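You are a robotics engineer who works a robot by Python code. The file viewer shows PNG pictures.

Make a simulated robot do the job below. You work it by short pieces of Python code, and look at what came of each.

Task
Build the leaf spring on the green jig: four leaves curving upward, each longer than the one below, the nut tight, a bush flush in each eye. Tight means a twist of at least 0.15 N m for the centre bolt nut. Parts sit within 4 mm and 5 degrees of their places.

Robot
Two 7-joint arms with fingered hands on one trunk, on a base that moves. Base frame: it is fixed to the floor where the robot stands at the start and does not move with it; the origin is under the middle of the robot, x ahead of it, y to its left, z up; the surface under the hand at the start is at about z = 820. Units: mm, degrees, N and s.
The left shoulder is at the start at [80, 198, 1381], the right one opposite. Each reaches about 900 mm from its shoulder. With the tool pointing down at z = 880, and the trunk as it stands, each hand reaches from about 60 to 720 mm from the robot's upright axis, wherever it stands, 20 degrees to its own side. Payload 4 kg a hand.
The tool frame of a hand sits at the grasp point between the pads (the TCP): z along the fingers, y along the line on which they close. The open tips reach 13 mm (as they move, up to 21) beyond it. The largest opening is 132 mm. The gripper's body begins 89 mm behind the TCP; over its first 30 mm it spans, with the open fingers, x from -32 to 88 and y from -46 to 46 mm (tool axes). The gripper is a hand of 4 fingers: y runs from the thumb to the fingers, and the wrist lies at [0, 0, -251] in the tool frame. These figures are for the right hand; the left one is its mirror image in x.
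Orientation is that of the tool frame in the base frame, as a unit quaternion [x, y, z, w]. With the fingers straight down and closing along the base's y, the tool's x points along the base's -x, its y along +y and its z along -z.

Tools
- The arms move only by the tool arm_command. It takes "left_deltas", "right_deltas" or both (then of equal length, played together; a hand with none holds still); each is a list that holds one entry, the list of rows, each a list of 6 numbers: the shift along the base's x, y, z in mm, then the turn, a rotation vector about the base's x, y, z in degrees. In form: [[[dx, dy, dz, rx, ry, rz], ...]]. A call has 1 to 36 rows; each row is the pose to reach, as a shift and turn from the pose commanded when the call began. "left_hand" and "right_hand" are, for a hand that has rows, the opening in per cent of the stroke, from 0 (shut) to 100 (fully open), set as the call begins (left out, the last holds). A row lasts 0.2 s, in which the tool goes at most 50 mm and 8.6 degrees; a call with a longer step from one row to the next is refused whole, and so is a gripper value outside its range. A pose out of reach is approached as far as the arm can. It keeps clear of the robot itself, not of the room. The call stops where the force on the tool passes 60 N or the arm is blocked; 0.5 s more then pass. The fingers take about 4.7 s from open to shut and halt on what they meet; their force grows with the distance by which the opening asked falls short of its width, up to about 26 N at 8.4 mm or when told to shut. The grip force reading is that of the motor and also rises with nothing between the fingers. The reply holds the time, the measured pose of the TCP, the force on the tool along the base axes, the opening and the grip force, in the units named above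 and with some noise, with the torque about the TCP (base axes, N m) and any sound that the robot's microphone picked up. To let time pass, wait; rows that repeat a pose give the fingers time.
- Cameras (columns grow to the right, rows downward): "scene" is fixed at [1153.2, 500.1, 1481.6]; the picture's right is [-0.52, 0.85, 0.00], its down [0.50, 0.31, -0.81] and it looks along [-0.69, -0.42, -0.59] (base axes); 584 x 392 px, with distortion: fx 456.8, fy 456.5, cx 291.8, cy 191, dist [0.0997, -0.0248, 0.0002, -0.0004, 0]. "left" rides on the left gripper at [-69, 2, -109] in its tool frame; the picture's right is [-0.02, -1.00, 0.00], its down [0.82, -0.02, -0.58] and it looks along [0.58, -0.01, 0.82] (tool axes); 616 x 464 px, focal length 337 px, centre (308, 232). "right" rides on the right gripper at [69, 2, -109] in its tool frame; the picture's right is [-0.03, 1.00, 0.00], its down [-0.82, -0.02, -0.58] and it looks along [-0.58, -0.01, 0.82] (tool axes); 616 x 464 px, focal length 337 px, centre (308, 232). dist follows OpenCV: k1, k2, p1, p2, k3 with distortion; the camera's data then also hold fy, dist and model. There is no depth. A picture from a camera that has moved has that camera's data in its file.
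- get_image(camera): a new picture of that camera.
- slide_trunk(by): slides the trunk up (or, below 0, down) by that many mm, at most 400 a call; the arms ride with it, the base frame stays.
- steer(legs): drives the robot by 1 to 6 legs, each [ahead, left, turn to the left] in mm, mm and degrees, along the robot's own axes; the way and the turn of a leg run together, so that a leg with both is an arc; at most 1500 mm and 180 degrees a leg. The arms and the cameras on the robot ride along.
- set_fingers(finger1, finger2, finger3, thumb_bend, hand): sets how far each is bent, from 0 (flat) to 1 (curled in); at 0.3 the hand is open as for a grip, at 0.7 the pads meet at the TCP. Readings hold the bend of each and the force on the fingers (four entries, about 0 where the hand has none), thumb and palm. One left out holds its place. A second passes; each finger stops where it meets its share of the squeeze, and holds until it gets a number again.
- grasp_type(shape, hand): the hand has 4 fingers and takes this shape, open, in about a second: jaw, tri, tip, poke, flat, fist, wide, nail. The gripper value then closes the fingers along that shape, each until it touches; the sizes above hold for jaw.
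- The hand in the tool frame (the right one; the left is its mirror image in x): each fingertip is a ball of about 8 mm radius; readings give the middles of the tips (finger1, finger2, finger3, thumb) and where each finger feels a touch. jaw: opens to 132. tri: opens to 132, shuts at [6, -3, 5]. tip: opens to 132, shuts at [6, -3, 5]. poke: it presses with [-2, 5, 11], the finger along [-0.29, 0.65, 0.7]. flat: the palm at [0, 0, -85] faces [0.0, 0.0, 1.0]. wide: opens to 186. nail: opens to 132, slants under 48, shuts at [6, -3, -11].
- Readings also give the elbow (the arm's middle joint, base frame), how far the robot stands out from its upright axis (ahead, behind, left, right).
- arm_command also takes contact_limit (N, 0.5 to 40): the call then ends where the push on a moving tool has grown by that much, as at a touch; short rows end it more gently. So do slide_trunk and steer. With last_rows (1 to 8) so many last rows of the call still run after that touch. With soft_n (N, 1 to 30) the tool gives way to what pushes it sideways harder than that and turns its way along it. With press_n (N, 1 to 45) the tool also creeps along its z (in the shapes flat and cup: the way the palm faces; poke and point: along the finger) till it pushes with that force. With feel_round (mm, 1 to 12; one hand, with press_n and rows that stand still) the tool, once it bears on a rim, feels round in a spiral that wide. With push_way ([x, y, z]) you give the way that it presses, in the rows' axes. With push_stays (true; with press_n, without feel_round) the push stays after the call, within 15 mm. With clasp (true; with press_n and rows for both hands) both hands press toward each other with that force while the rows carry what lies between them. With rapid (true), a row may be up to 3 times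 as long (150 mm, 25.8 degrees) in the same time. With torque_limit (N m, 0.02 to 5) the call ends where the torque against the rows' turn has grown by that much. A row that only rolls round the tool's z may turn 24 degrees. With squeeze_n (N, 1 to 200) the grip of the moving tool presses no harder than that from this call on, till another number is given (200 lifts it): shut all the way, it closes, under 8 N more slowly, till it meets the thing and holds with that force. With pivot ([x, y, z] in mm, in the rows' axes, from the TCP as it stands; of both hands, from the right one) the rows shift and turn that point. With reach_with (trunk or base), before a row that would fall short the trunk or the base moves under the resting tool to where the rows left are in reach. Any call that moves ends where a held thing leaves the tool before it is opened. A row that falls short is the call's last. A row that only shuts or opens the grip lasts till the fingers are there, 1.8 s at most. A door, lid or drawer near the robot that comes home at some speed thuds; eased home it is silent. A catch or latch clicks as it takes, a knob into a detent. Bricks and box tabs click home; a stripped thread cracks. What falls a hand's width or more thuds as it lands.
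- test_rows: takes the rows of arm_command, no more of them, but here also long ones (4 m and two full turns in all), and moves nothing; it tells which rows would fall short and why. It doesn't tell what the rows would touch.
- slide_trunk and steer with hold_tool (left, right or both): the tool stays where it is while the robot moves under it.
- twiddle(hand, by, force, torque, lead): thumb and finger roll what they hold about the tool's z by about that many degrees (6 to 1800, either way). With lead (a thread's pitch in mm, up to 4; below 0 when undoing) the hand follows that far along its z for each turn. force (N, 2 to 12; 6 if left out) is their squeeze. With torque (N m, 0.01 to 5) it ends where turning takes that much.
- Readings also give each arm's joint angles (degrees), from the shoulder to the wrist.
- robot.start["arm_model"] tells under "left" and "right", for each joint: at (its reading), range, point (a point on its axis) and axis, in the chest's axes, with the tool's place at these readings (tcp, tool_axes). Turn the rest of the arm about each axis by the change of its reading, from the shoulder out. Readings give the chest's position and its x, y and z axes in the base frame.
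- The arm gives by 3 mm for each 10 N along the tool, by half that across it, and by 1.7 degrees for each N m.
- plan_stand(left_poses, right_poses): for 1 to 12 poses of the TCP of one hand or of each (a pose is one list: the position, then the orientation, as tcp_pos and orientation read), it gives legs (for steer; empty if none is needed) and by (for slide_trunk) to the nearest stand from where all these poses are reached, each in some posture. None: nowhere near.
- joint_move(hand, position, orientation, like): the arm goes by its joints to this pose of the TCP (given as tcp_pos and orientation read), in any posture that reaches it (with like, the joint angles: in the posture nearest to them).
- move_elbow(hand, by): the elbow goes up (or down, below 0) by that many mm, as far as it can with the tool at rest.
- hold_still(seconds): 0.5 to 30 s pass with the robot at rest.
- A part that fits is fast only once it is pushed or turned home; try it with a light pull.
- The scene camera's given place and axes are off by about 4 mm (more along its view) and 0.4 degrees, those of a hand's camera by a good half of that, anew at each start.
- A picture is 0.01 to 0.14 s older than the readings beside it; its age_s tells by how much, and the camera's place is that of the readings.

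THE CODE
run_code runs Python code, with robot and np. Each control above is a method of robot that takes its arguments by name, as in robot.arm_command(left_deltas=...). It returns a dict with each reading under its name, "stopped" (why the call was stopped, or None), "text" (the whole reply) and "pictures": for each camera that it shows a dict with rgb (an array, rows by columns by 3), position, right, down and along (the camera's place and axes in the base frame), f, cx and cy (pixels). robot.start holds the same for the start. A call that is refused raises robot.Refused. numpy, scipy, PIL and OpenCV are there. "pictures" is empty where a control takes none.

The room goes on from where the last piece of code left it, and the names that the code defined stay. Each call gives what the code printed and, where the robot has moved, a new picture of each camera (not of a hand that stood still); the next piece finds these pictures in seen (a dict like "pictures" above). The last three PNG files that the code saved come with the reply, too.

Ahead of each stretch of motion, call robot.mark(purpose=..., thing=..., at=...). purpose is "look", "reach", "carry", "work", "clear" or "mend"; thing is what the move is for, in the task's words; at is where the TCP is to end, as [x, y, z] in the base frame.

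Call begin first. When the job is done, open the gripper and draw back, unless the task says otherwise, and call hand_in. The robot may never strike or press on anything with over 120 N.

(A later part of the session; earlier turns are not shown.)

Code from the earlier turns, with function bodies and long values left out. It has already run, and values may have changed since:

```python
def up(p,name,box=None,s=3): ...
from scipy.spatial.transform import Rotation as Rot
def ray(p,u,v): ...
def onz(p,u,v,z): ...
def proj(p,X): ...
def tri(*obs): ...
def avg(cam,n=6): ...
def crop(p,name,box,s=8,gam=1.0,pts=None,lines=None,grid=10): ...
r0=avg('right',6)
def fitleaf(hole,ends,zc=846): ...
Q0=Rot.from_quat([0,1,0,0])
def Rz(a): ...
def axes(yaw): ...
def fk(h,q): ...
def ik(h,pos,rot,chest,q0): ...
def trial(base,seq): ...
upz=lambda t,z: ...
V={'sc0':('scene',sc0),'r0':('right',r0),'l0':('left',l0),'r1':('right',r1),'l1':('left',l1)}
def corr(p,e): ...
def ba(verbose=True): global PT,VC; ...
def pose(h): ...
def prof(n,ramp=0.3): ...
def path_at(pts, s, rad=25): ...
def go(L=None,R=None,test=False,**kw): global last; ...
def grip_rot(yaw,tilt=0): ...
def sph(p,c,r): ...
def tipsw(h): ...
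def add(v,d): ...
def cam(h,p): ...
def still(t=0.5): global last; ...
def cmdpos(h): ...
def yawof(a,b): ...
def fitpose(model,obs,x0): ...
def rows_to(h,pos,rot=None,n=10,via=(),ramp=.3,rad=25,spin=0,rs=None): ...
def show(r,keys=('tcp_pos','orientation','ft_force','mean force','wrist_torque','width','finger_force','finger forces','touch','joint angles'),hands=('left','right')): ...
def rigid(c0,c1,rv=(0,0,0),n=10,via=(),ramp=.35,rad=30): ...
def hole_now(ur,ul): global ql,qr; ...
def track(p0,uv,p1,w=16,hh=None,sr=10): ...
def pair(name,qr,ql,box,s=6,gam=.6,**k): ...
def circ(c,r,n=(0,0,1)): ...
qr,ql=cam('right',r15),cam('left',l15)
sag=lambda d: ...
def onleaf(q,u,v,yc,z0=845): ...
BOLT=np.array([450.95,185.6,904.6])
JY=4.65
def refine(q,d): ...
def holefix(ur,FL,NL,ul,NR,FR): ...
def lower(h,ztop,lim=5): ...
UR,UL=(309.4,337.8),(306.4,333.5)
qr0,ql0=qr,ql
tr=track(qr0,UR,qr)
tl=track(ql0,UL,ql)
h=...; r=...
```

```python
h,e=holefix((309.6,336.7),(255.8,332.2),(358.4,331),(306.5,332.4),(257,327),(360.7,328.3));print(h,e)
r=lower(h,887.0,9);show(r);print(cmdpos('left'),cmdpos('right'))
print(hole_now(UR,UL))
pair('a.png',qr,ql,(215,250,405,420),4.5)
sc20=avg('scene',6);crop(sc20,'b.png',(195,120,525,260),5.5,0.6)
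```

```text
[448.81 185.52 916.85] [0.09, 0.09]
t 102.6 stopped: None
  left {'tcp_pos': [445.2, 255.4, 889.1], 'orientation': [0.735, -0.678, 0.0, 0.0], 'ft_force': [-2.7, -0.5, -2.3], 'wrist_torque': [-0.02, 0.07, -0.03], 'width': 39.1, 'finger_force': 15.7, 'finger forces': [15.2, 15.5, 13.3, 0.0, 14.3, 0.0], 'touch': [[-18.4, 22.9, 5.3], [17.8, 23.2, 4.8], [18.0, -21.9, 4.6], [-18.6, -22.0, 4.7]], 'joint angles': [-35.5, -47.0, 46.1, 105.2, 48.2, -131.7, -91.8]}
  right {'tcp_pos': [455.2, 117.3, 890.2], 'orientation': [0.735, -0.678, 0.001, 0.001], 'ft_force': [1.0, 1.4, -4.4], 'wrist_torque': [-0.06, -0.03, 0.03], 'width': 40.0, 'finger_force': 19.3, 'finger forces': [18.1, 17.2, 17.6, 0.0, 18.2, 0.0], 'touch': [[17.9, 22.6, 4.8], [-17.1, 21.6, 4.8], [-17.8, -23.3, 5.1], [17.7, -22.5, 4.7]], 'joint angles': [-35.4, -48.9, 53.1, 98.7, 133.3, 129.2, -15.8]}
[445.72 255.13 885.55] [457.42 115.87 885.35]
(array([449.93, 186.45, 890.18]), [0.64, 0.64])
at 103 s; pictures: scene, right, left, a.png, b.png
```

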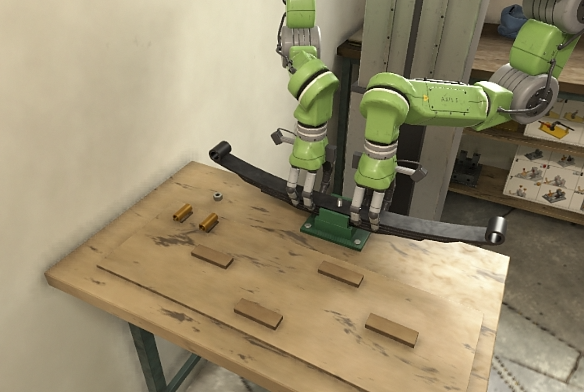

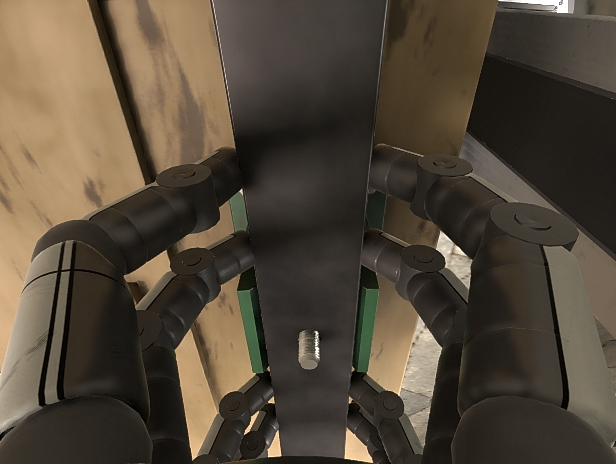

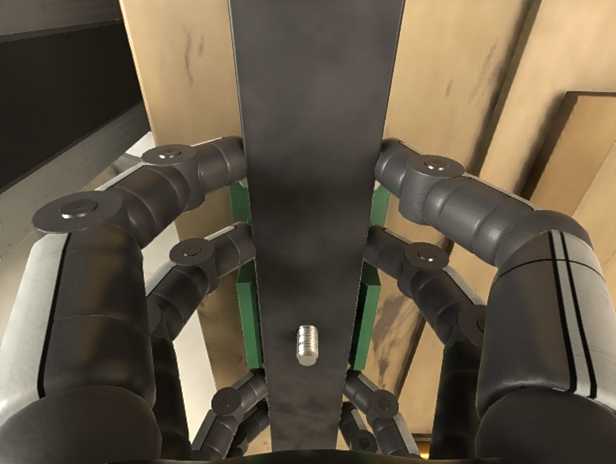

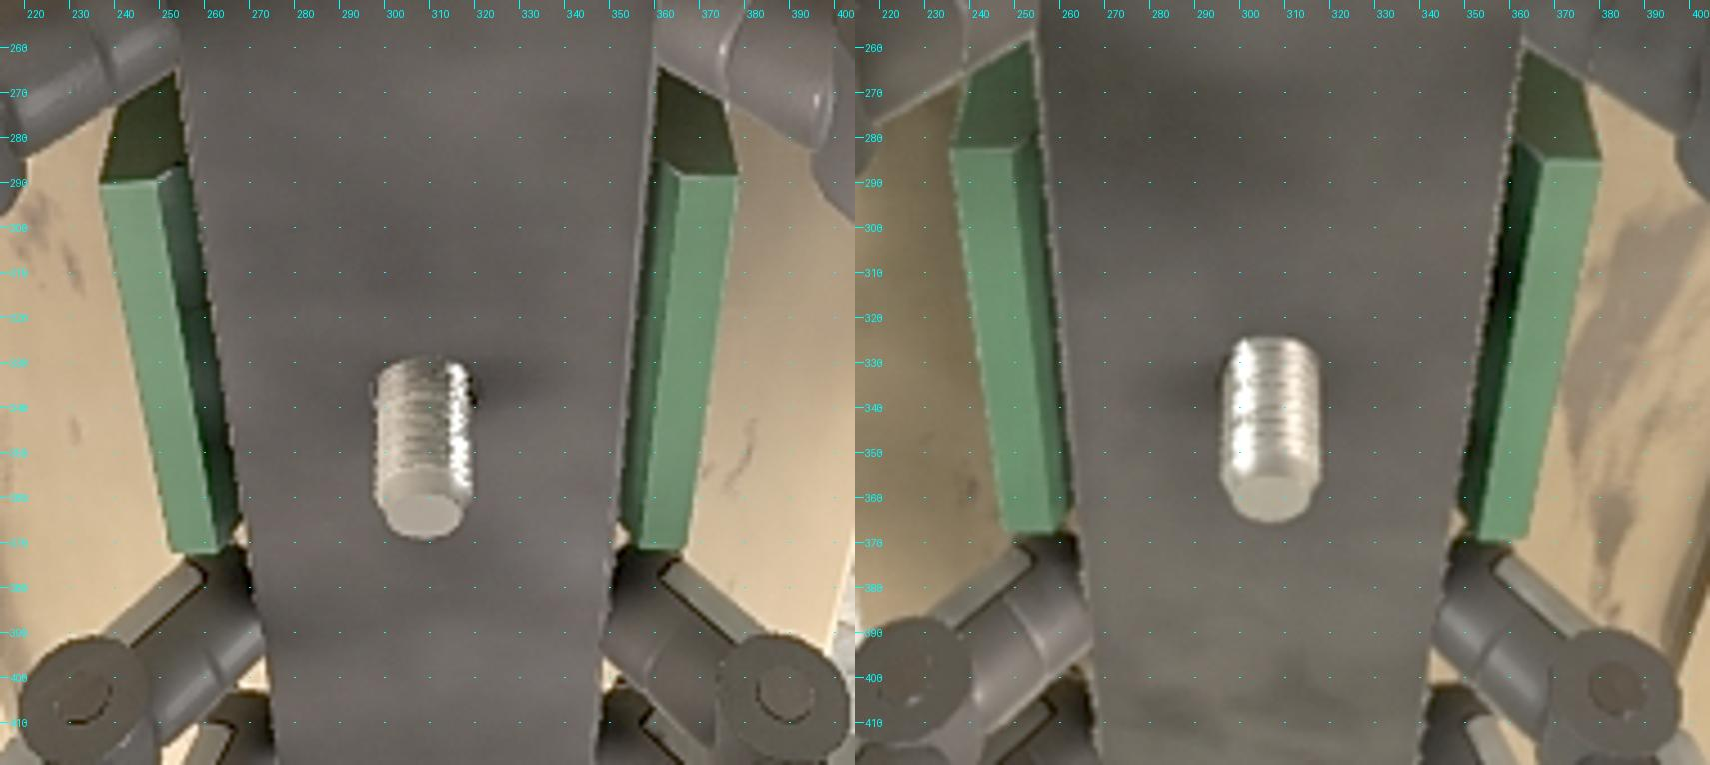

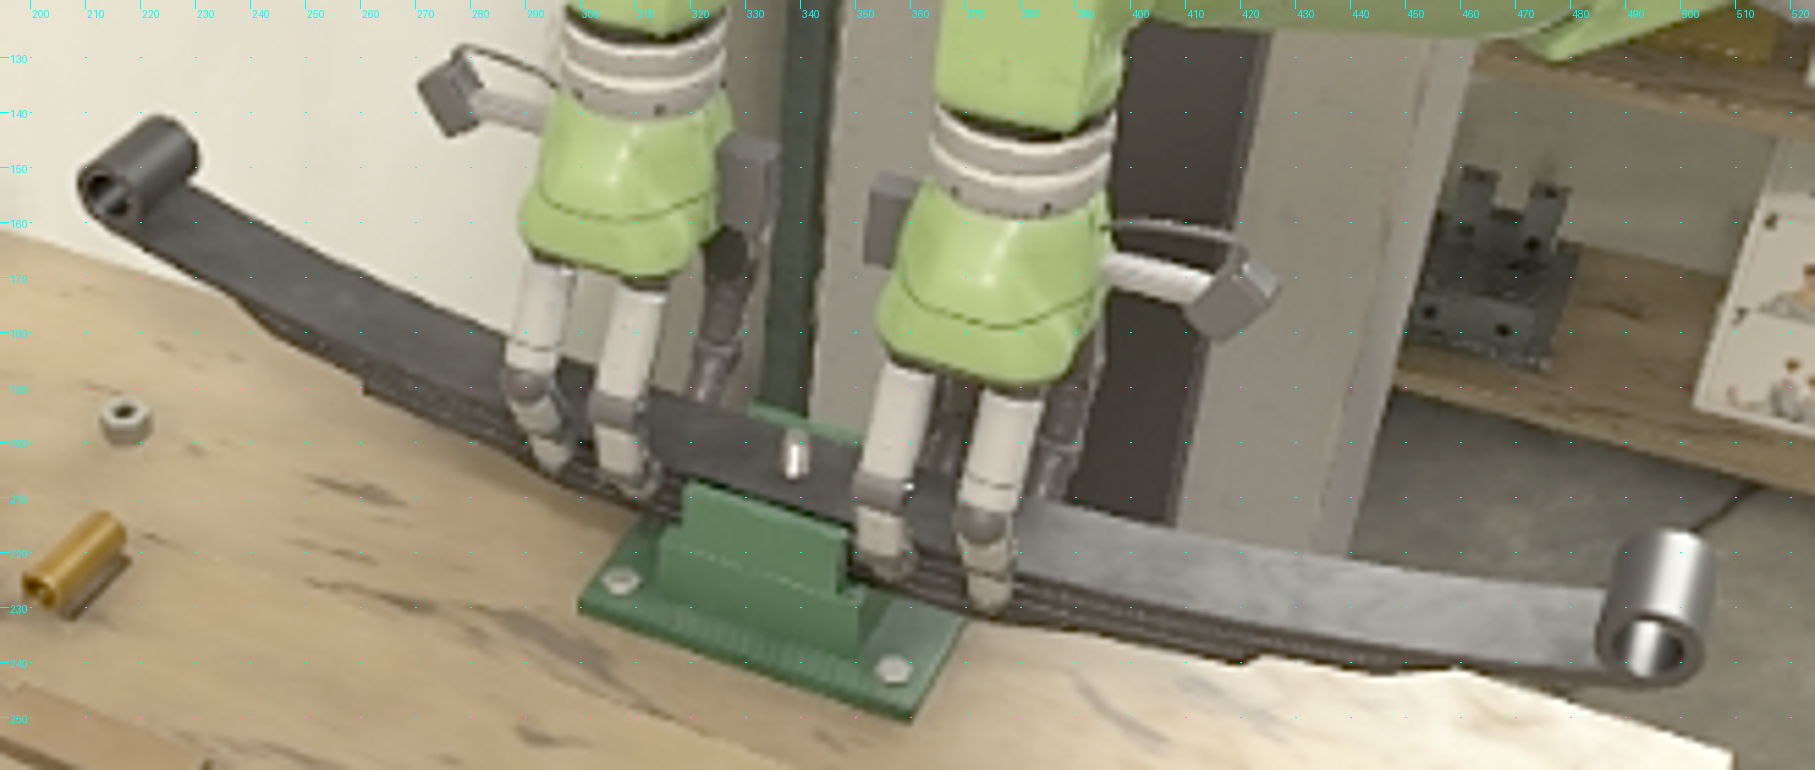

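```python
crop(r0,'a.png',(240,210,280,250),24,0.8,grid=5)
crop(sc20,'b.png',(200,135,240,205),16,0.6,grid=5)
crop(sc20,'c.png',(475,210,515,250),20,0.6,grid=5)
```

```text
at 103 s; pictures: a.png, b.png, c.png
```

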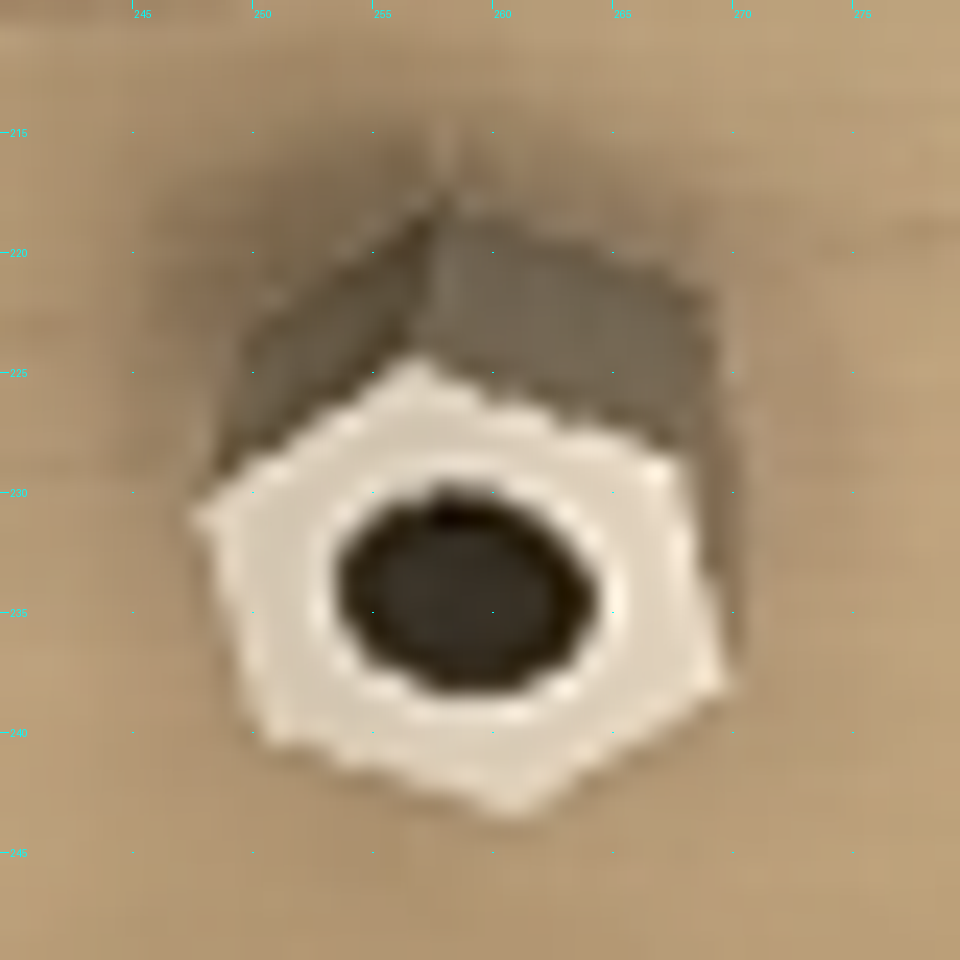

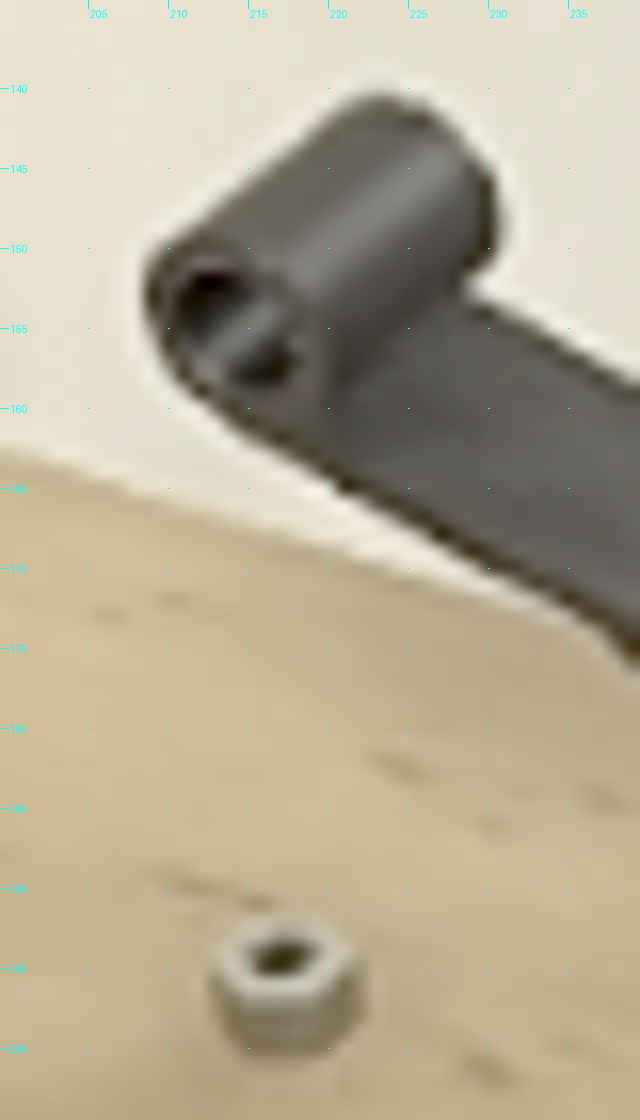

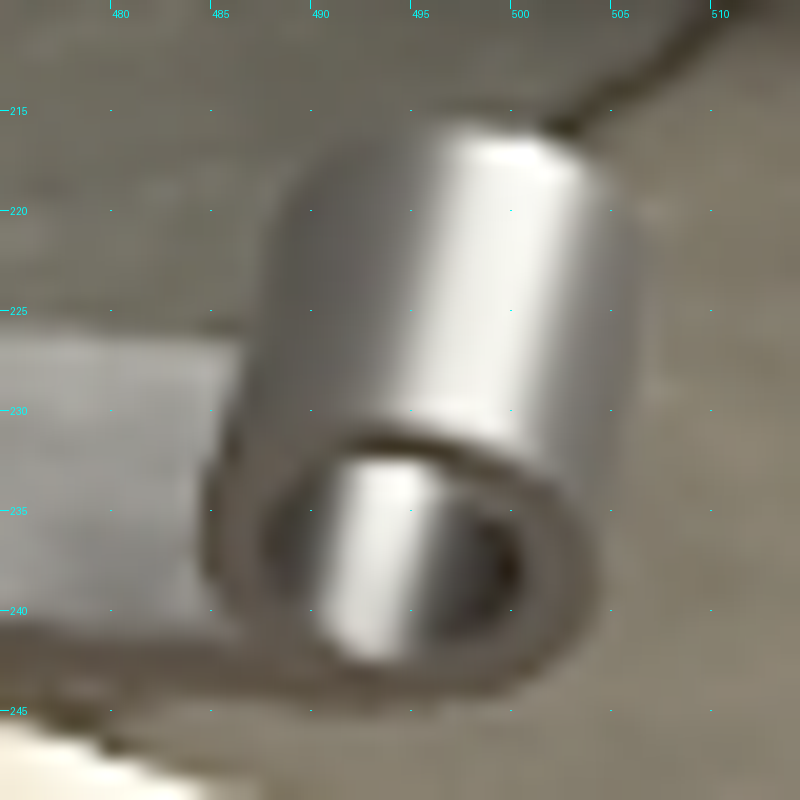

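```python
q=VC['r0'];print(PT['nut'])
cs=np.array([onz(q,u,v,832.3) for u,v in((256.8,224.3),(267.8,228.7),(270,238.3),(261,243.7),(250.2,240),(247.6,230.8))]);c=cs.mean(0)
print(c,np.linalg.norm(cs-c,axis=1),np.degrees(np.arctan2((cs-c)[:,1],(cs-c)[:,0]))%60)
for z in(819,820,821,822): print(z,proj(q,[np.r_[cs[0,:2],z]]))
ex,ey=axes(JY)
def onplane(q,u,v,p0,n):
    o,d=ray(q,u,v);return o+d*((p0-o)@n)/(d@n)
qs=cam('scene',sc20);B=PT['bolt']
for u,v in((214.3,155),(494.2,237)):
    X=onplane(qs,u,v,B+22.5*ex,ex);print(X,(X-B)@ey)
print('board edge',onz(q,197,281.5,827),onz(q,350,272.2,827))
print('bush near ends',onz(q,247.8,298.4,837),onz(q,312.8,294.8,837),'far',onz(qs,175.2,217.3,837),onz(qs,201.2,227,837))
print('wall',onz(q,222,0,0),onz(q,230,40,0))
```

```text
[ 502.01 -109.13  831.73]
[ 501.81 -109.3   832.3 ] [11.67 11.16 11.3  11.2  11.21 11.21] [3.78 5.34 4.83 4.52 5.45 6.99]
819 [[258.55 216.68]]
820 [[258.43 217.24]]
821 [[258.3  217.79]]
822 [[258.17 218.35]]
[ 497.38 -107.88  939.67] -296.21826810835427
[449.28 483.51 939.3 ] 297.12174783135015
board edge [ 566.99 -184.05  827.  ] [556.36 -18.92 827.  ]
bush near ends [ 583.45 -129.32  837.  ] [579.13 -58.68 837.  ] far [ 621.94 -128.06  837.  ] [617.1  -57.99 837.  ]
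wall [ 320.84 -291.98    0.  ] [ 414.49 -284.88    0.  ]
at 103 s; pictures: none, as the robot has not moved
```

```python
def boxl(P,R,x,y,z):
    import itertools
    L=[]
    for a,b in itertools.combinations(list(itertools.product(x,y,z)),2):
        if sum(i!=j for i,j in zip(a,b))==1: L.append([P+R.apply(a),P+R.apply(b)])
    return L
P_,R_=pose('right')
crop(qs,'a.png',(260,110,360,220),11,0.6,lines=boxl(P_,R_,(-50,-32),(-8,8),(-135,-100)),grid=0)
def trot(yaw,tilt):
    ex,ey=axes(yaw);return Rot.from_rotvec(np.radians(tilt)*ey)*Rz(180+yaw)*Q0
PIN=np.array([6,-3,5.])
NUT=np.array([501.8,-109.3,829.0])
Rt=trot(5,32);g=NUT-Rt.apply(PIN);print(g)
p0=cmdpos('right');R0_=pose('right')[1]
def rel(h,poses):
    p0=cmdpos(h);R0_=pose(h)[1];return [np.r_[np.array(p)-p0,(R*R0_.inv()).as_rotvec(degrees=True)] for p,R in poses]
seq=[(p0+[0,0,60],R0_),(np.array([570,0,930]),trot(-40,10)),(g+[45,0,45],Rt),(g,Rt),(np.array([525,-17,834]),trot(5,0)),(np.array([445,188,930]),trot(5,0))]
lp=np.array([438,360,950.]);print(go(rel('left',[(lp,pose('left')[1])]*len(seq)),rel('right',seq),test=True))
```

```text
[ 499.63 -112.5   836.42]
every row is in reach
left fingertips at the last pose, as now bent (base frame): [[409.0, 376.0, 945.0], [412.0, 340.0, 945.0], [467.0, 344.0, 945.0], [463.0, 381.0, 945.0]]
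right fingertips at the last pose, as now bent (base frame): [[465.0, 163.0, 926.0], [429.0, 159.0, 925.0], [425.0, 213.0, 925.0], [460.0, 216.0, 925.0]]
at 103 s; pictures: scene, a.png
```

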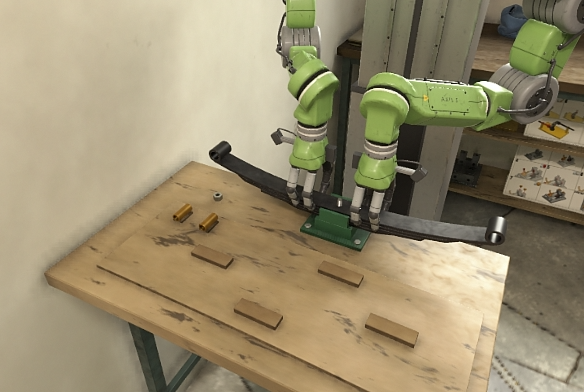

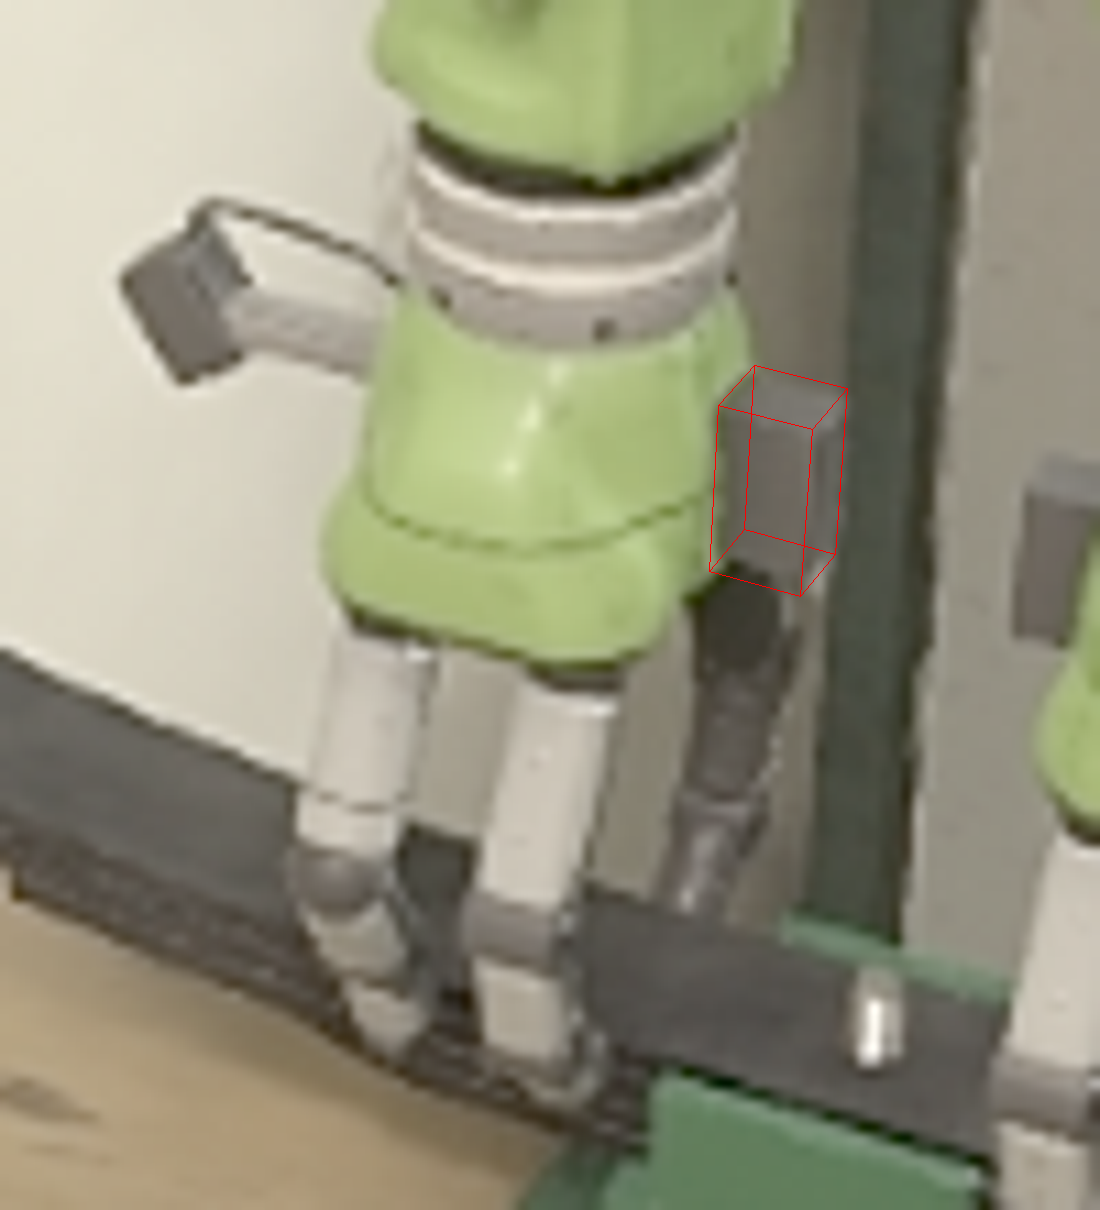

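```python
robot.mark(purpose='clear',thing='longest leaf',at=[480,95,940])
r=go([[0,0,2,0,0,0]]*2,[[0,0,2.5,0,0,0]]*2,left_hand=42,right_hand=42);show(r,keys=('tcp_pos','width','finger forces'))
if min(r['left_width'],r['right_width'])>46:
    r=go(rows_to('left',[437,355,945],None,9,via=[[445.5,256,930]],rad=22,ramp=.4),rows_to('right',[480,95,940],None,9,via=[[457,116,930]],rad=22,ramp=.4));show(r,keys=('tcp_pos','finger forces'))
    robot.mark(purpose='reach',thing='centre bolt nut',at=[500,-112,836])
    last=robot.grasp_type(shape='tip',hand='right');print(last['right_fingertips'],last['right_width'],last['right_bend'])
    Rt=trot(5,31);g=NUT-Rt.apply(PIN);pre=g+[18,1.6,26]
    Rr=rows_to('right',pre,Rt,20,via=[[575,10,950],[572,-100,925]],rad=45,rs=(0,.65))
    t=go(R=Rr,test=True);print(t)
    if t.startswith('every'):
        r=go(R=Rr,right_hand=25,squeeze_n=6);show(r,hands=['right']);print(r['right_fingertips'],r['right_elbow'])
        r21=avg('right',3);crop(r21,'a.png',(200,80,420,260),6,.7)
```

```text
t 104.1 stopped: None
  left {'tcp_pos': [445.4, 256.7, 887.6], 'width': 54.5, 'finger forces': [0.1, 0.1, 0.1, 0.0, 0.1, 0.1]}
  right {'tcp_pos': [455.6, 117.4, 889.9], 'width': 55.4, 'finger forces': [0.0, 0.0, 0.0, 0.0, 0.1, 0.0]}
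t 106.2 stopped: None
  left {'tcp_pos': [436.4, 357.4, 944.0], 'finger forces': [0.1, 0.0, 0.1, 0.1, 0.0, 0.0]}
  right {'tcp_pos': [480.1, 97.5, 940.6], 'finger forces': [0.0, 0.0, 0.1, 0.0, 0.1, 0.0]}
[[18.0, 73.1, 4.9], [-17.5, 72.6, 5.0], [-17.9, -72.8, 6.6], [18.0, -73.3, 6.5]] 128.2 [0.3, 0.31, 0.31, 0.32]
every row is in reach
right fingertips at the last pose, as now bent (base frame): [[537.0, -183.0, 848.0], [506.0, -185.0, 867.0], [493.0, -40.0, 867.0], [524.0, -37.0, 848.0]]
Traceback (most recent call last):
  File "code51", line 12, in <module>
    r=go(R=Rr,right_hand=25,squeeze_n=6);show(r,hands=['right']);print(r['right_fingertips'],r['right_elbow'])
  File "code12", line 31, in go
    r=robot.arm_command(**a,**kw);last={**{k:v for k,v in last.items() if k.startswith(('left_','right_'))},**r};return r
Refused: row 6 steps farther than a row can; nothing moved
at 107 s; pictures: scene, right, left
```

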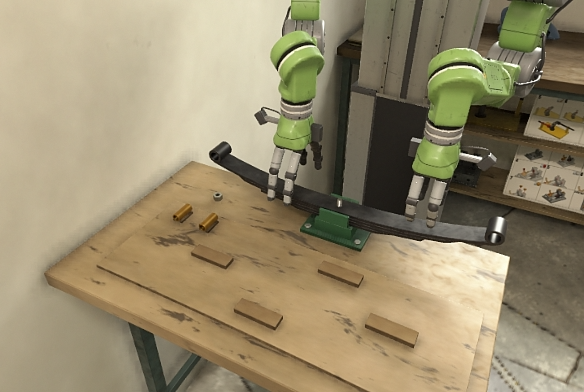

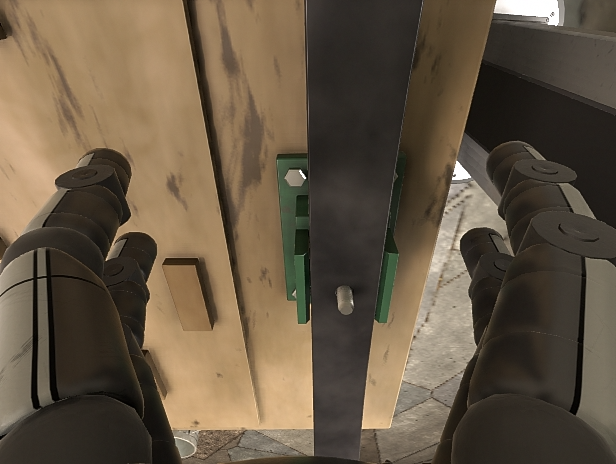

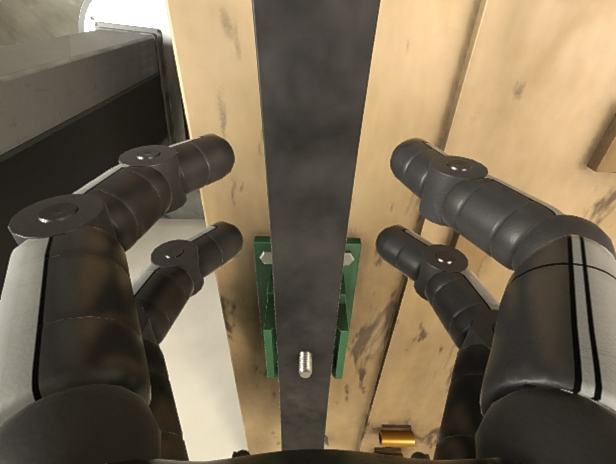

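```python
EX,EY=axes(JY)
def spring_pts():
    P=[]
    for d in np.arange(-300,301,4.):
        top=888.3+sag(d);n=1+(abs(d)<243)+(abs(d)<186)+(abs(d)<125)
        for x in np.linspace(-22.5,22.5,8):
            for z in np.linspace(top-7*n,top,n+1): P.append(np.r_[B[:2],z]+d*EY+x*EX)
    for d in(-296.7,296.7):
        for a in np.arange(0,6.28,.25):
            for x in np.linspace(-22.5,22.5,10): P.append(np.r_[B[:2],939.5+15.5*np.sin(a)]+(d+15.5*np.cos(a))*EY+x*EX)
    return np.array(P)
from scipy.spatial import cKDTree
SPR=cKDTree(spring_pts())
def hand_sph():
    S_=[]
    for x,ch in ((18,[(74,5),(68,-22),(58,-50),(30,-85)]),(-18,[(74,5),(68,-22),(58,-50),(30,-85)]),(10,[(20,5),(38,-10),(48,-43),(30,-85)])):
        for sg in(-1,1):
            for a,b in zip(ch[:-1],ch[1:]):
                for t in np.linspace(0,1,5): S_.append([x,sg*(a[0]+t*(b[0]-a[0])),a[1]+t*(b[1]-a[1]),10])
    for z in(-97,-110,-125,-140,-160,-180):
        for x in(-25,0,25):
            for y in(-38,-19,0,19,38): S_.append([x,y,z,10])
    for z in(-105,-118,-131): S_.append([-45,0,z,8])
    S_.append([75,0,-112,22]);return np.array(S_,float)
HS=hand_sph()
def clear(h,rows):
    p0=cmdpos(h);R0_=pose(h)[1];o=[]
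    for r_ in rows:
        W=p0+r_[:3]+(Rot.from_rotvec(r_[3:],degrees=True)*R0_).apply(HS[:,:3]*([1,1,1] if h=='right' else [-1,1,1]))
        o.append((SPR.query(W)[0]-HS[:,3]).min())
    return np.round(o)
Rr=rows_to('right',pre,Rt,22,via=[[575,10,950],[572,-100,925]],rad=45,rs=(0,.8),ramp=.25)
c_=clear('right',Rr);print(c_,clear('right',rows_to('right',g,Rt,1)))
if c_.min()>5 and go(R=Rr,test=True).startswith('every'):
    r=go(R=Rr,right_hand=25,squeeze_n=6);show(r,hands=['right']);print(r['right_fingertips'],r['right_elbow'])
    r21=avg('right',3);crop(r21,'a.png',(200,80,420,260),6,.7)
```

```text
[36. 36. 37. 37. 37. 36. 34. 33. 36. 36. 22. 23. 28. 39. 52. 31. 19. 10.  7.  6.  5.  5.] [4.]
at 107 s; pictures: scene
```

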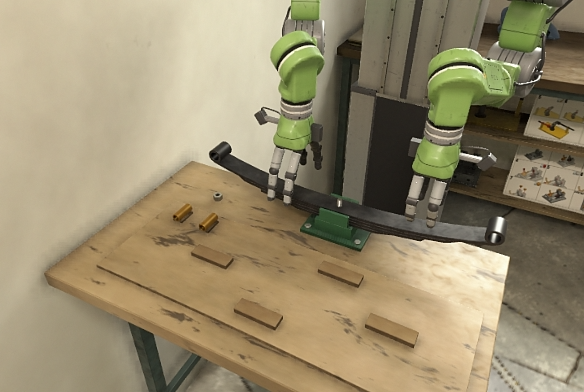

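```python
Rt=trot(5,34);g=NUT-Rt.apply(PIN);pre=g+[22,1.9,18]
Rr=rows_to('right',pre,Rt,22,via=[[575,10,950],[575,-100,915]],rad=45,rs=(0,.8),ramp=.25)
c_=clear('right',Rr);print(c_,clear('right',rows_to('right',g,Rt,1)))
t=go(R=Rr,test=True);print(t)
if c_.min()>7 and t.startswith('every'):
    r=go(R=Rr,right_hand=25,squeeze_n=6);show(r,hands=['right']);print(r['right_fingertips'],r['right_elbow'])
    r21=avg('right',3);crop(r21,'a.png',(200,80,420,260),6,.7)
```

```text
[36. 36. 37. 37. 37. 36. 34. 33. 36. 36. 23. 25. 30. 41. 54. 35. 24. 17. 15. 15. 14. 14.] [7.]
every row is in reach
right fingertips at the last pose, as now bent (base frame): [[540.0, -182.0, 840.0], [511.0, -185.0, 860.0], [497.0, -40.0, 860.0], [527.0, -37.0, 840.0]]
t 111.9 stopped: None
  right {'tcp_pos': [522.6, -110.1, 853.3], 'orientation': [0.956, 0.043, -0.291, 0.009], 'ft_force': [-0.5, -0.6, 0.7], 'wrist_torque': [0.0, 0.01, 0.01], 'width': 32.3, 'finger_force': 0.2, 'finger forces': [0.0, 0.0, 0.0, 0.1, 0.1, 0.1], 'joint angles': [12.1, -18.1, 79.5, 14.6, 116.7, 139.5, -161.2]}
[[17.5, 25.1, 4.4], [-18.5, 24.5, 5.1], [-17.7, -24.0, 5.7], [18.0, -24.4, 4.6]] [379.9, -38.4, 1170.5]
at 112 s; pictures: scene, right, a.png
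```

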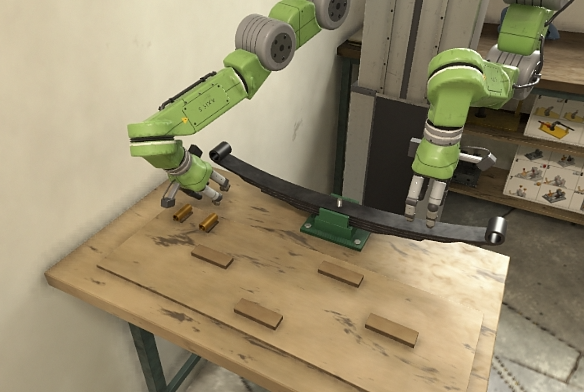

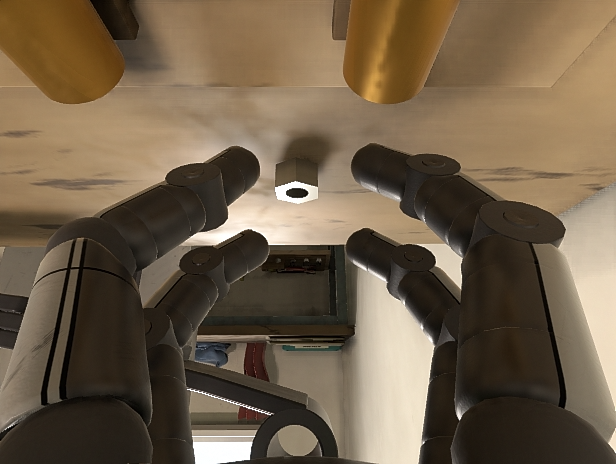

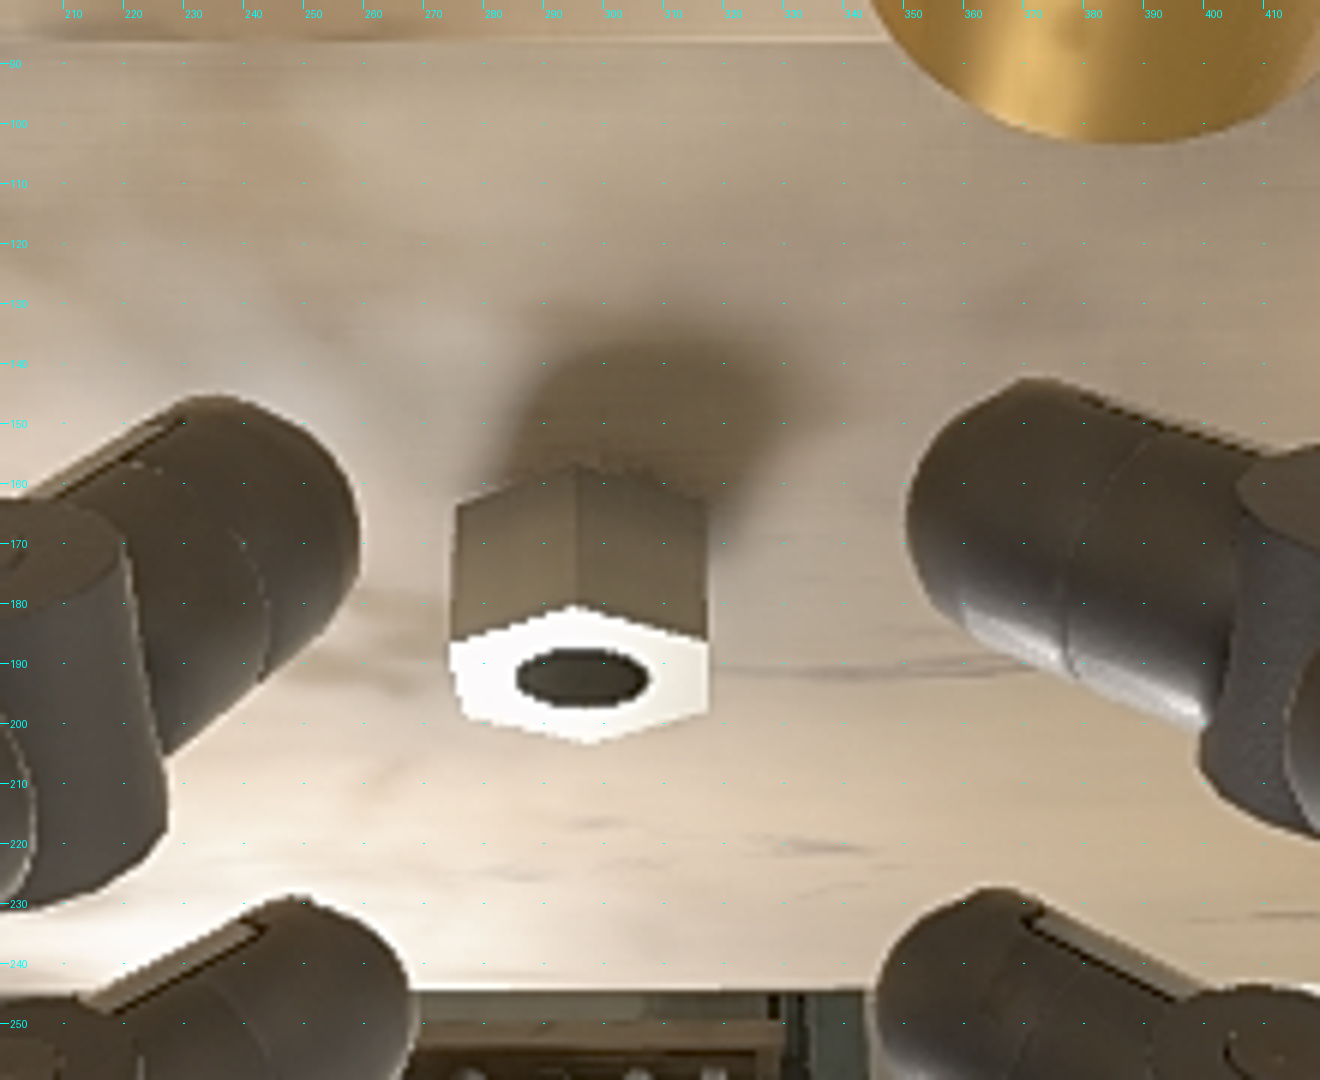

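```python
V['r21']=('right',r21);add('r21',{'nut':(296.4,192.4),'nutF':(295.3,180.3)});add('r0',{'nut':(258.9,234.3),'nutF':(261,243.7)})
ba(['nut','nutF','bolt'])
q=VC['r21']
print([onplane(q,295.5,v,PT['nutF'],EX) for v in(156.7,180.3)], onz(q,274.3,186.3,PT['nut'][2]),onz(q,317.5,186.3,PT['nut'][2]))
print(q['position']-cam('right',r21)['position'],cmdpos('right'))
crop(r21,'a.png',(240,390,350,464),10,.7);crop(r21,'b.png',(0,0,480,120),3.5,.7)
def hand_sph(t=24):
    S_=[]
    for x in(18,-18):
        ch=[(t,5),(t+16,-10),(38+t*.5,-43),(30,-85)]
        for sg in(-1,1):
            for a,b in zip(ch[:-1],ch[1:]):
                for k in np.linspace(0,1,5): S_.append([x,sg*(a[0]+k*(b[0]-a[0])),a[1]+k*(b[1]-a[1]),10 if a[1]<0 else 8.5])
    for z in(-97,-110,-125,-140,-160,-180):
        for x in(-25,0,25):
            for y in(-38,-19,0,19,38): S_.append([x,y,z,10])
    for z in(-105,-118,-131): S_.append([-45,0,z,8])
    S_.append([75,0,-112,22]);return np.array(S_,float)
HS=hand_sph()
PIN=np.array([18,0,5.])
for tl in(34,37,40):
    Rt=trot(5,tl);g=NUT-Rt.apply(PIN);Rr=rows_to('right',g,Rt,4);print(tl,clear('right',Rr),go(R=Rr,test=True))
```

```text
{'scene': array([ 2.05, -2.01, -0.65, -0.08, -0.14, -0.27]), 'left': array([-2.07,  1.15,  3.88,  0.01, -0.07,  0.17]), 'right': array([ 0.58, -0.87,  1.14,  0.09,  0.06, -0.26])}
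nut [ 502.17 -107.74  831.61] [0.7  0.48 0.7 ]
bolt [450.7  185.71 904.09] [0.3  0.35 0.61]
nutF [ 513.4  -106.83  831.66] [0.73 0.48 0.7 ]
[array([ 513.39, -106.78,  819.84]), array([ 513.4 , -106.87,  831.65])] [507.44 -97.69 831.61] [ 508.57 -116.8   831.61]
[-0.03 -0.48  0.09] [ 522.07 -110.38  854.17]
34 [17.  9.  2.  1.] every row is in reach
right fingertips at the last pose, as now bent (base frame): [[504.0, -134.0, 829.0], [474.0, -136.0, 849.0], [470.0, -88.0, 849.0], [500.0, -86.0, 829.0]]
37 [17. 10.  3.  2.] every row is in reach
right fingertips at the last pose, as now bent (base frame): [[504.0, -134.0, 829.0], [475.0, -136.0, 851.0], [471.0, -88.0, 851.0], [500.0, -86.0, 829.0]]
40 [18. 11.  5.  3.] every row is in reach
right fingertips at the last pose, as now bent (base frame): [[504.0, -134.0, 829.0], [476.0, -136.0, 852.0], [472.0, -88.0, 852.0], [500.0, -86.0, 829.0]]
at 112 s; pictures: scene, a.png, b.png
```

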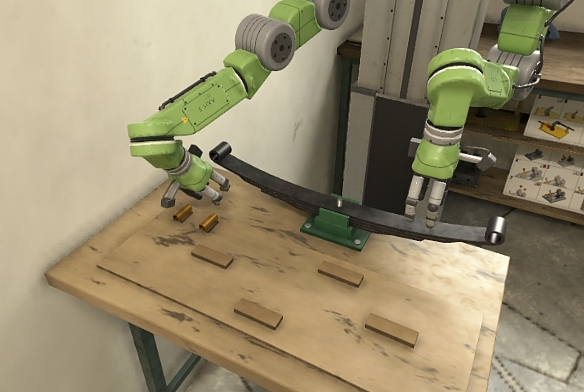

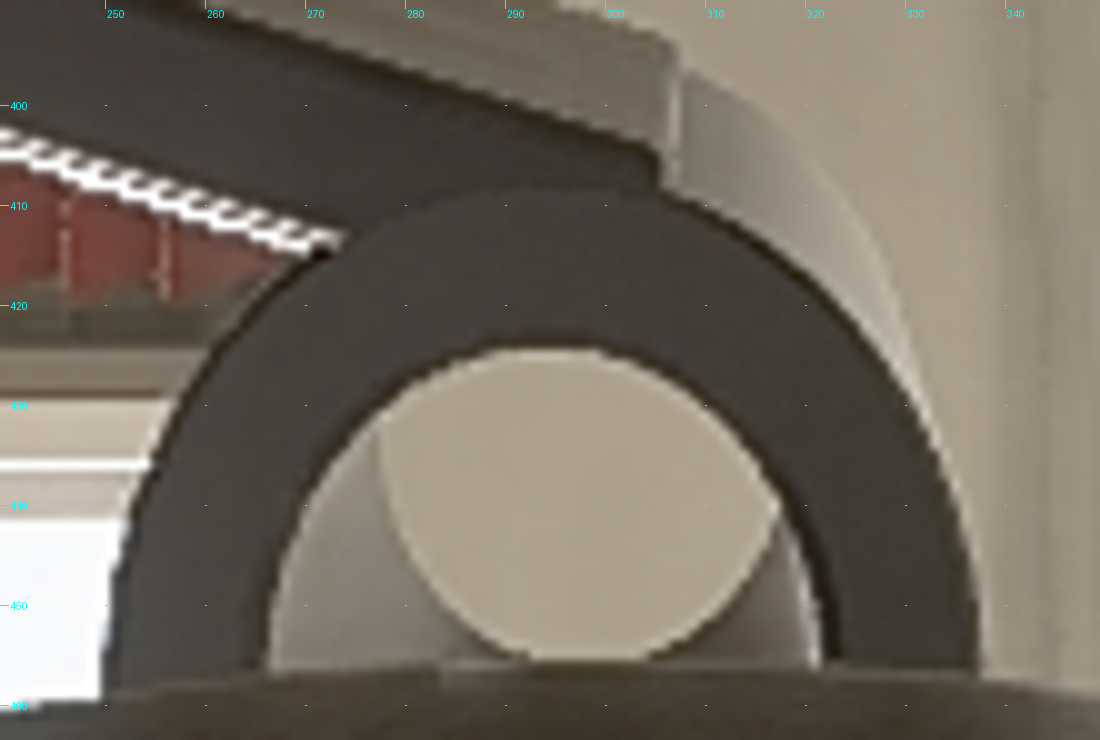

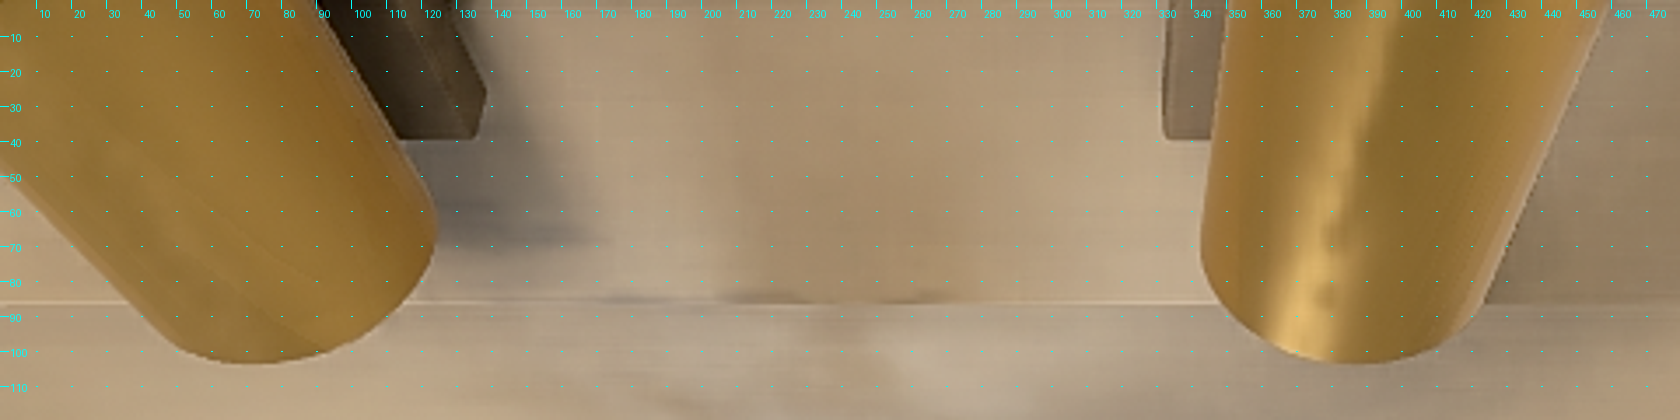

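```python
B=PT['bolt']
def spring_pts():
    P=[]
    for i,(L,t0,w1) in enumerate(((303,303,22.5),(242,220,14),(185,178,16),(124,90,14))):
        for d in np.linspace(-L,L,int(L/2)):
            w=22.5 if abs(d)<=t0 else 22.5+(w1-22.5)*(abs(d)-t0)/(L-t0)
            for x in np.linspace(-w,w,10):
                for z in(0,-7): P.append(np.r_[B[:2],888+sag(d)-7*i+z]+d*EY+x*EX)
    for d in(-296.7,296.7):
        for a in np.arange(0,6.28,.2):
            for x in np.linspace(-22.5,22.5,10): P.append(np.r_[B[:2],939.5+16*np.sin(a)]+(d+16*np.cos(a))*EY+x*EX)
    return np.array(P)
SP=spring_pts();SPR=cKDTree(SP)
NUT=np.array([502.2,-107.6,828.6])
for tl in(34,37,40,43):
    Rt=trot(5,tl);g=NUT-Rt.apply(PIN);W=g+Rt.apply(HS[:,:3]);d,i=SPR.query(W);d-=HS[:,3];k=np.argsort(d)[:3];print(tl,[(round(d[j],1),HS[j].round().tolist(),SP[i[j]].round().tolist()) for j in k],'cam',W[-1])
crop(VC['r21'],'a.png',(130,330,400,464),5,.6,pts=SP[(SP[:,1]<-20)&((SP-B)@EX>13.5)],grid=0)
print(tri((VC['r21'],294,455.5),(cam('scene',sc20),214.3,155)))
```

```text
34 [(np.float64(1.5), [-18.0, -45.0, -54.0, 10.0], [493.0, -62.0, 906.0]), (np.float64(3.7), [-18.0, -40.0, -64.0, 10.0], [494.0, -66.0, 907.0]), (np.float64(3.8), [-18.0, -50.0, -43.0, 10.0], [484.0, -54.0, 897.0])] cam [614.45 -97.78 893.72]
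37 [(np.float64(4.3), [-18.0, -45.0, -54.0, 10.0], [493.0, -62.0, 906.0]), (np.float64(6.1), [-18.0, -50.0, -43.0, 10.0], [485.0, -50.0, 895.0]), (np.float64(6.1), [-18.0, -50.0, -43.0, 10.0], [485.0, -50.0, 895.0])] cam [617.69 -97.5  887.74]
40 [(np.float64(7.4), [-18.0, -45.0, -54.0, 10.0], [493.0, -62.0, 906.0]), (np.float64(7.6), [-18.0, -50.0, -43.0, 10.0], [493.0, -54.0, 904.0]), (np.float64(7.6), [-18.0, -50.0, -43.0, 10.0], [493.0, -54.0, 904.0])] cam [620.62 -97.24 881.59]
43 [(np.float64(9.4), [-18.0, -50.0, -43.0, 10.0], [493.0, -54.0, 904.0]), (np.float64(9.4), [-18.0, -50.0, -43.0, 10.0], [493.0, -54.0, 904.0]), (np.float64(10.8), [-18.0, -45.0, -54.0, 10.0], [493.0, -62.0, 906.0])] cam [623.22 -97.01 875.29]
(array([ 494.98, -108.29,  937.06]), [0.78, 0.78])
at 112 s; pictures: a.png
```

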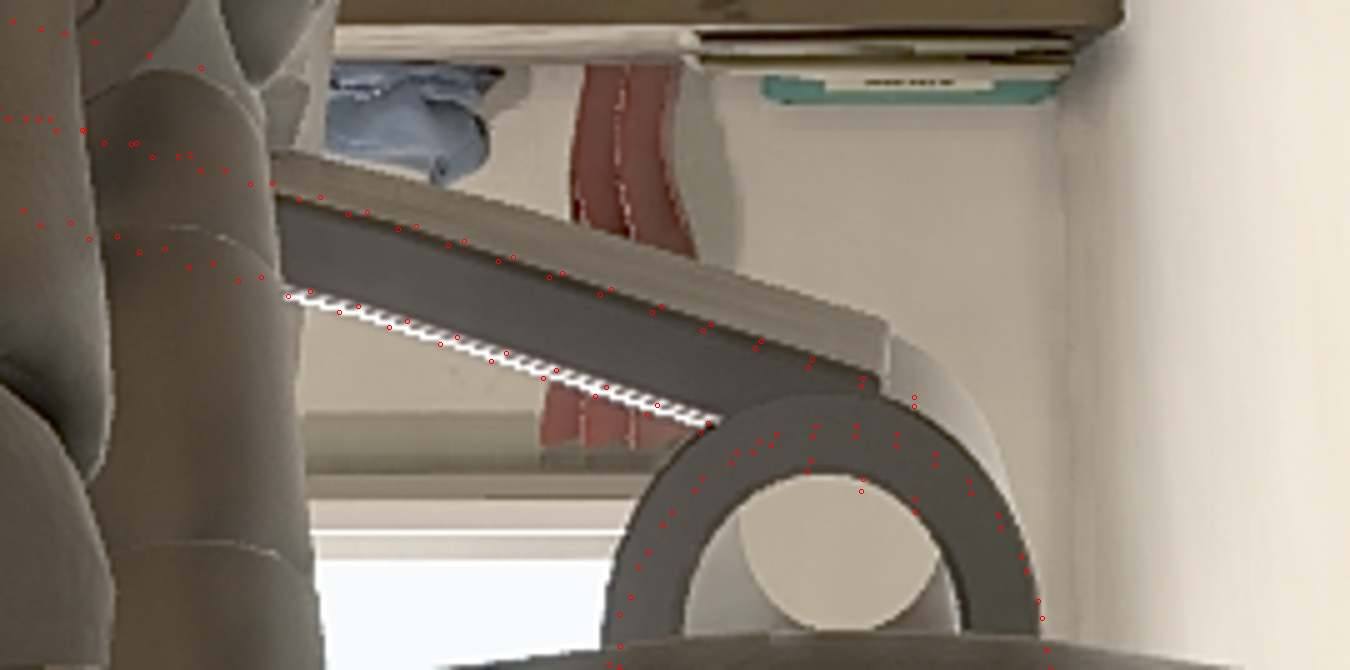

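```python
Rt=trot(5,40);NUT=np.array([502.2,-107.5,828.8]);g=NUT-Rt.apply(PIN)
robot.mark(purpose='reach',thing='centre bolt nut',at=list(g))
Rr=rows_to('right',g,Rt,9,rs=(0,.7));print(clear('right',Rr))
r=go(R=Rr,contact_limit=3);show(r,hands=['right']);print(g,cmdpos('right'))
r22=avg('right',3);crop(r22,'a.png',(220,110,400,230),8,.7)
```

```text
[21. 19. 17. 15. 13. 11.  9.  8.  7.]
t 114.3 stopped: stopped in row 9 (right hand): the force on the tool changed by as much as was asked; the commanded pose now lies on the row's line, as far along as the tool got
  right {'tcp_pos': [496.1, -110.2, 846.0], 'orientation': [0.938, 0.04, -0.345, 0.018], 'ft_force': [0.6, -0.8, 1.1], 'wrist_torque': [-0.02, -0.03, 0.02], 'width': 32.9, 'finger_force': 0.0, 'finger forces': [1.1, 0.1, 0.0, 0.1, 0.4, 0.1], 'touch': [[22.9, 23.2, 13.9], None, None, [23.0, -26.8, 14.4]], 'joint angles': [11.6, -16.3, 78.1, 9.4, 113.0, 142.0, -162.0]}
   stopped in row 9 (right hand) the force on the tool changed by as much as was asked; the commanded pose now lies on the row's line, as far along as the tool got
[ 491.67 -108.42  844.2 ] [ 495.73 -108.66  845.65]
at 114 s; pictures: scene, right, a.png
```

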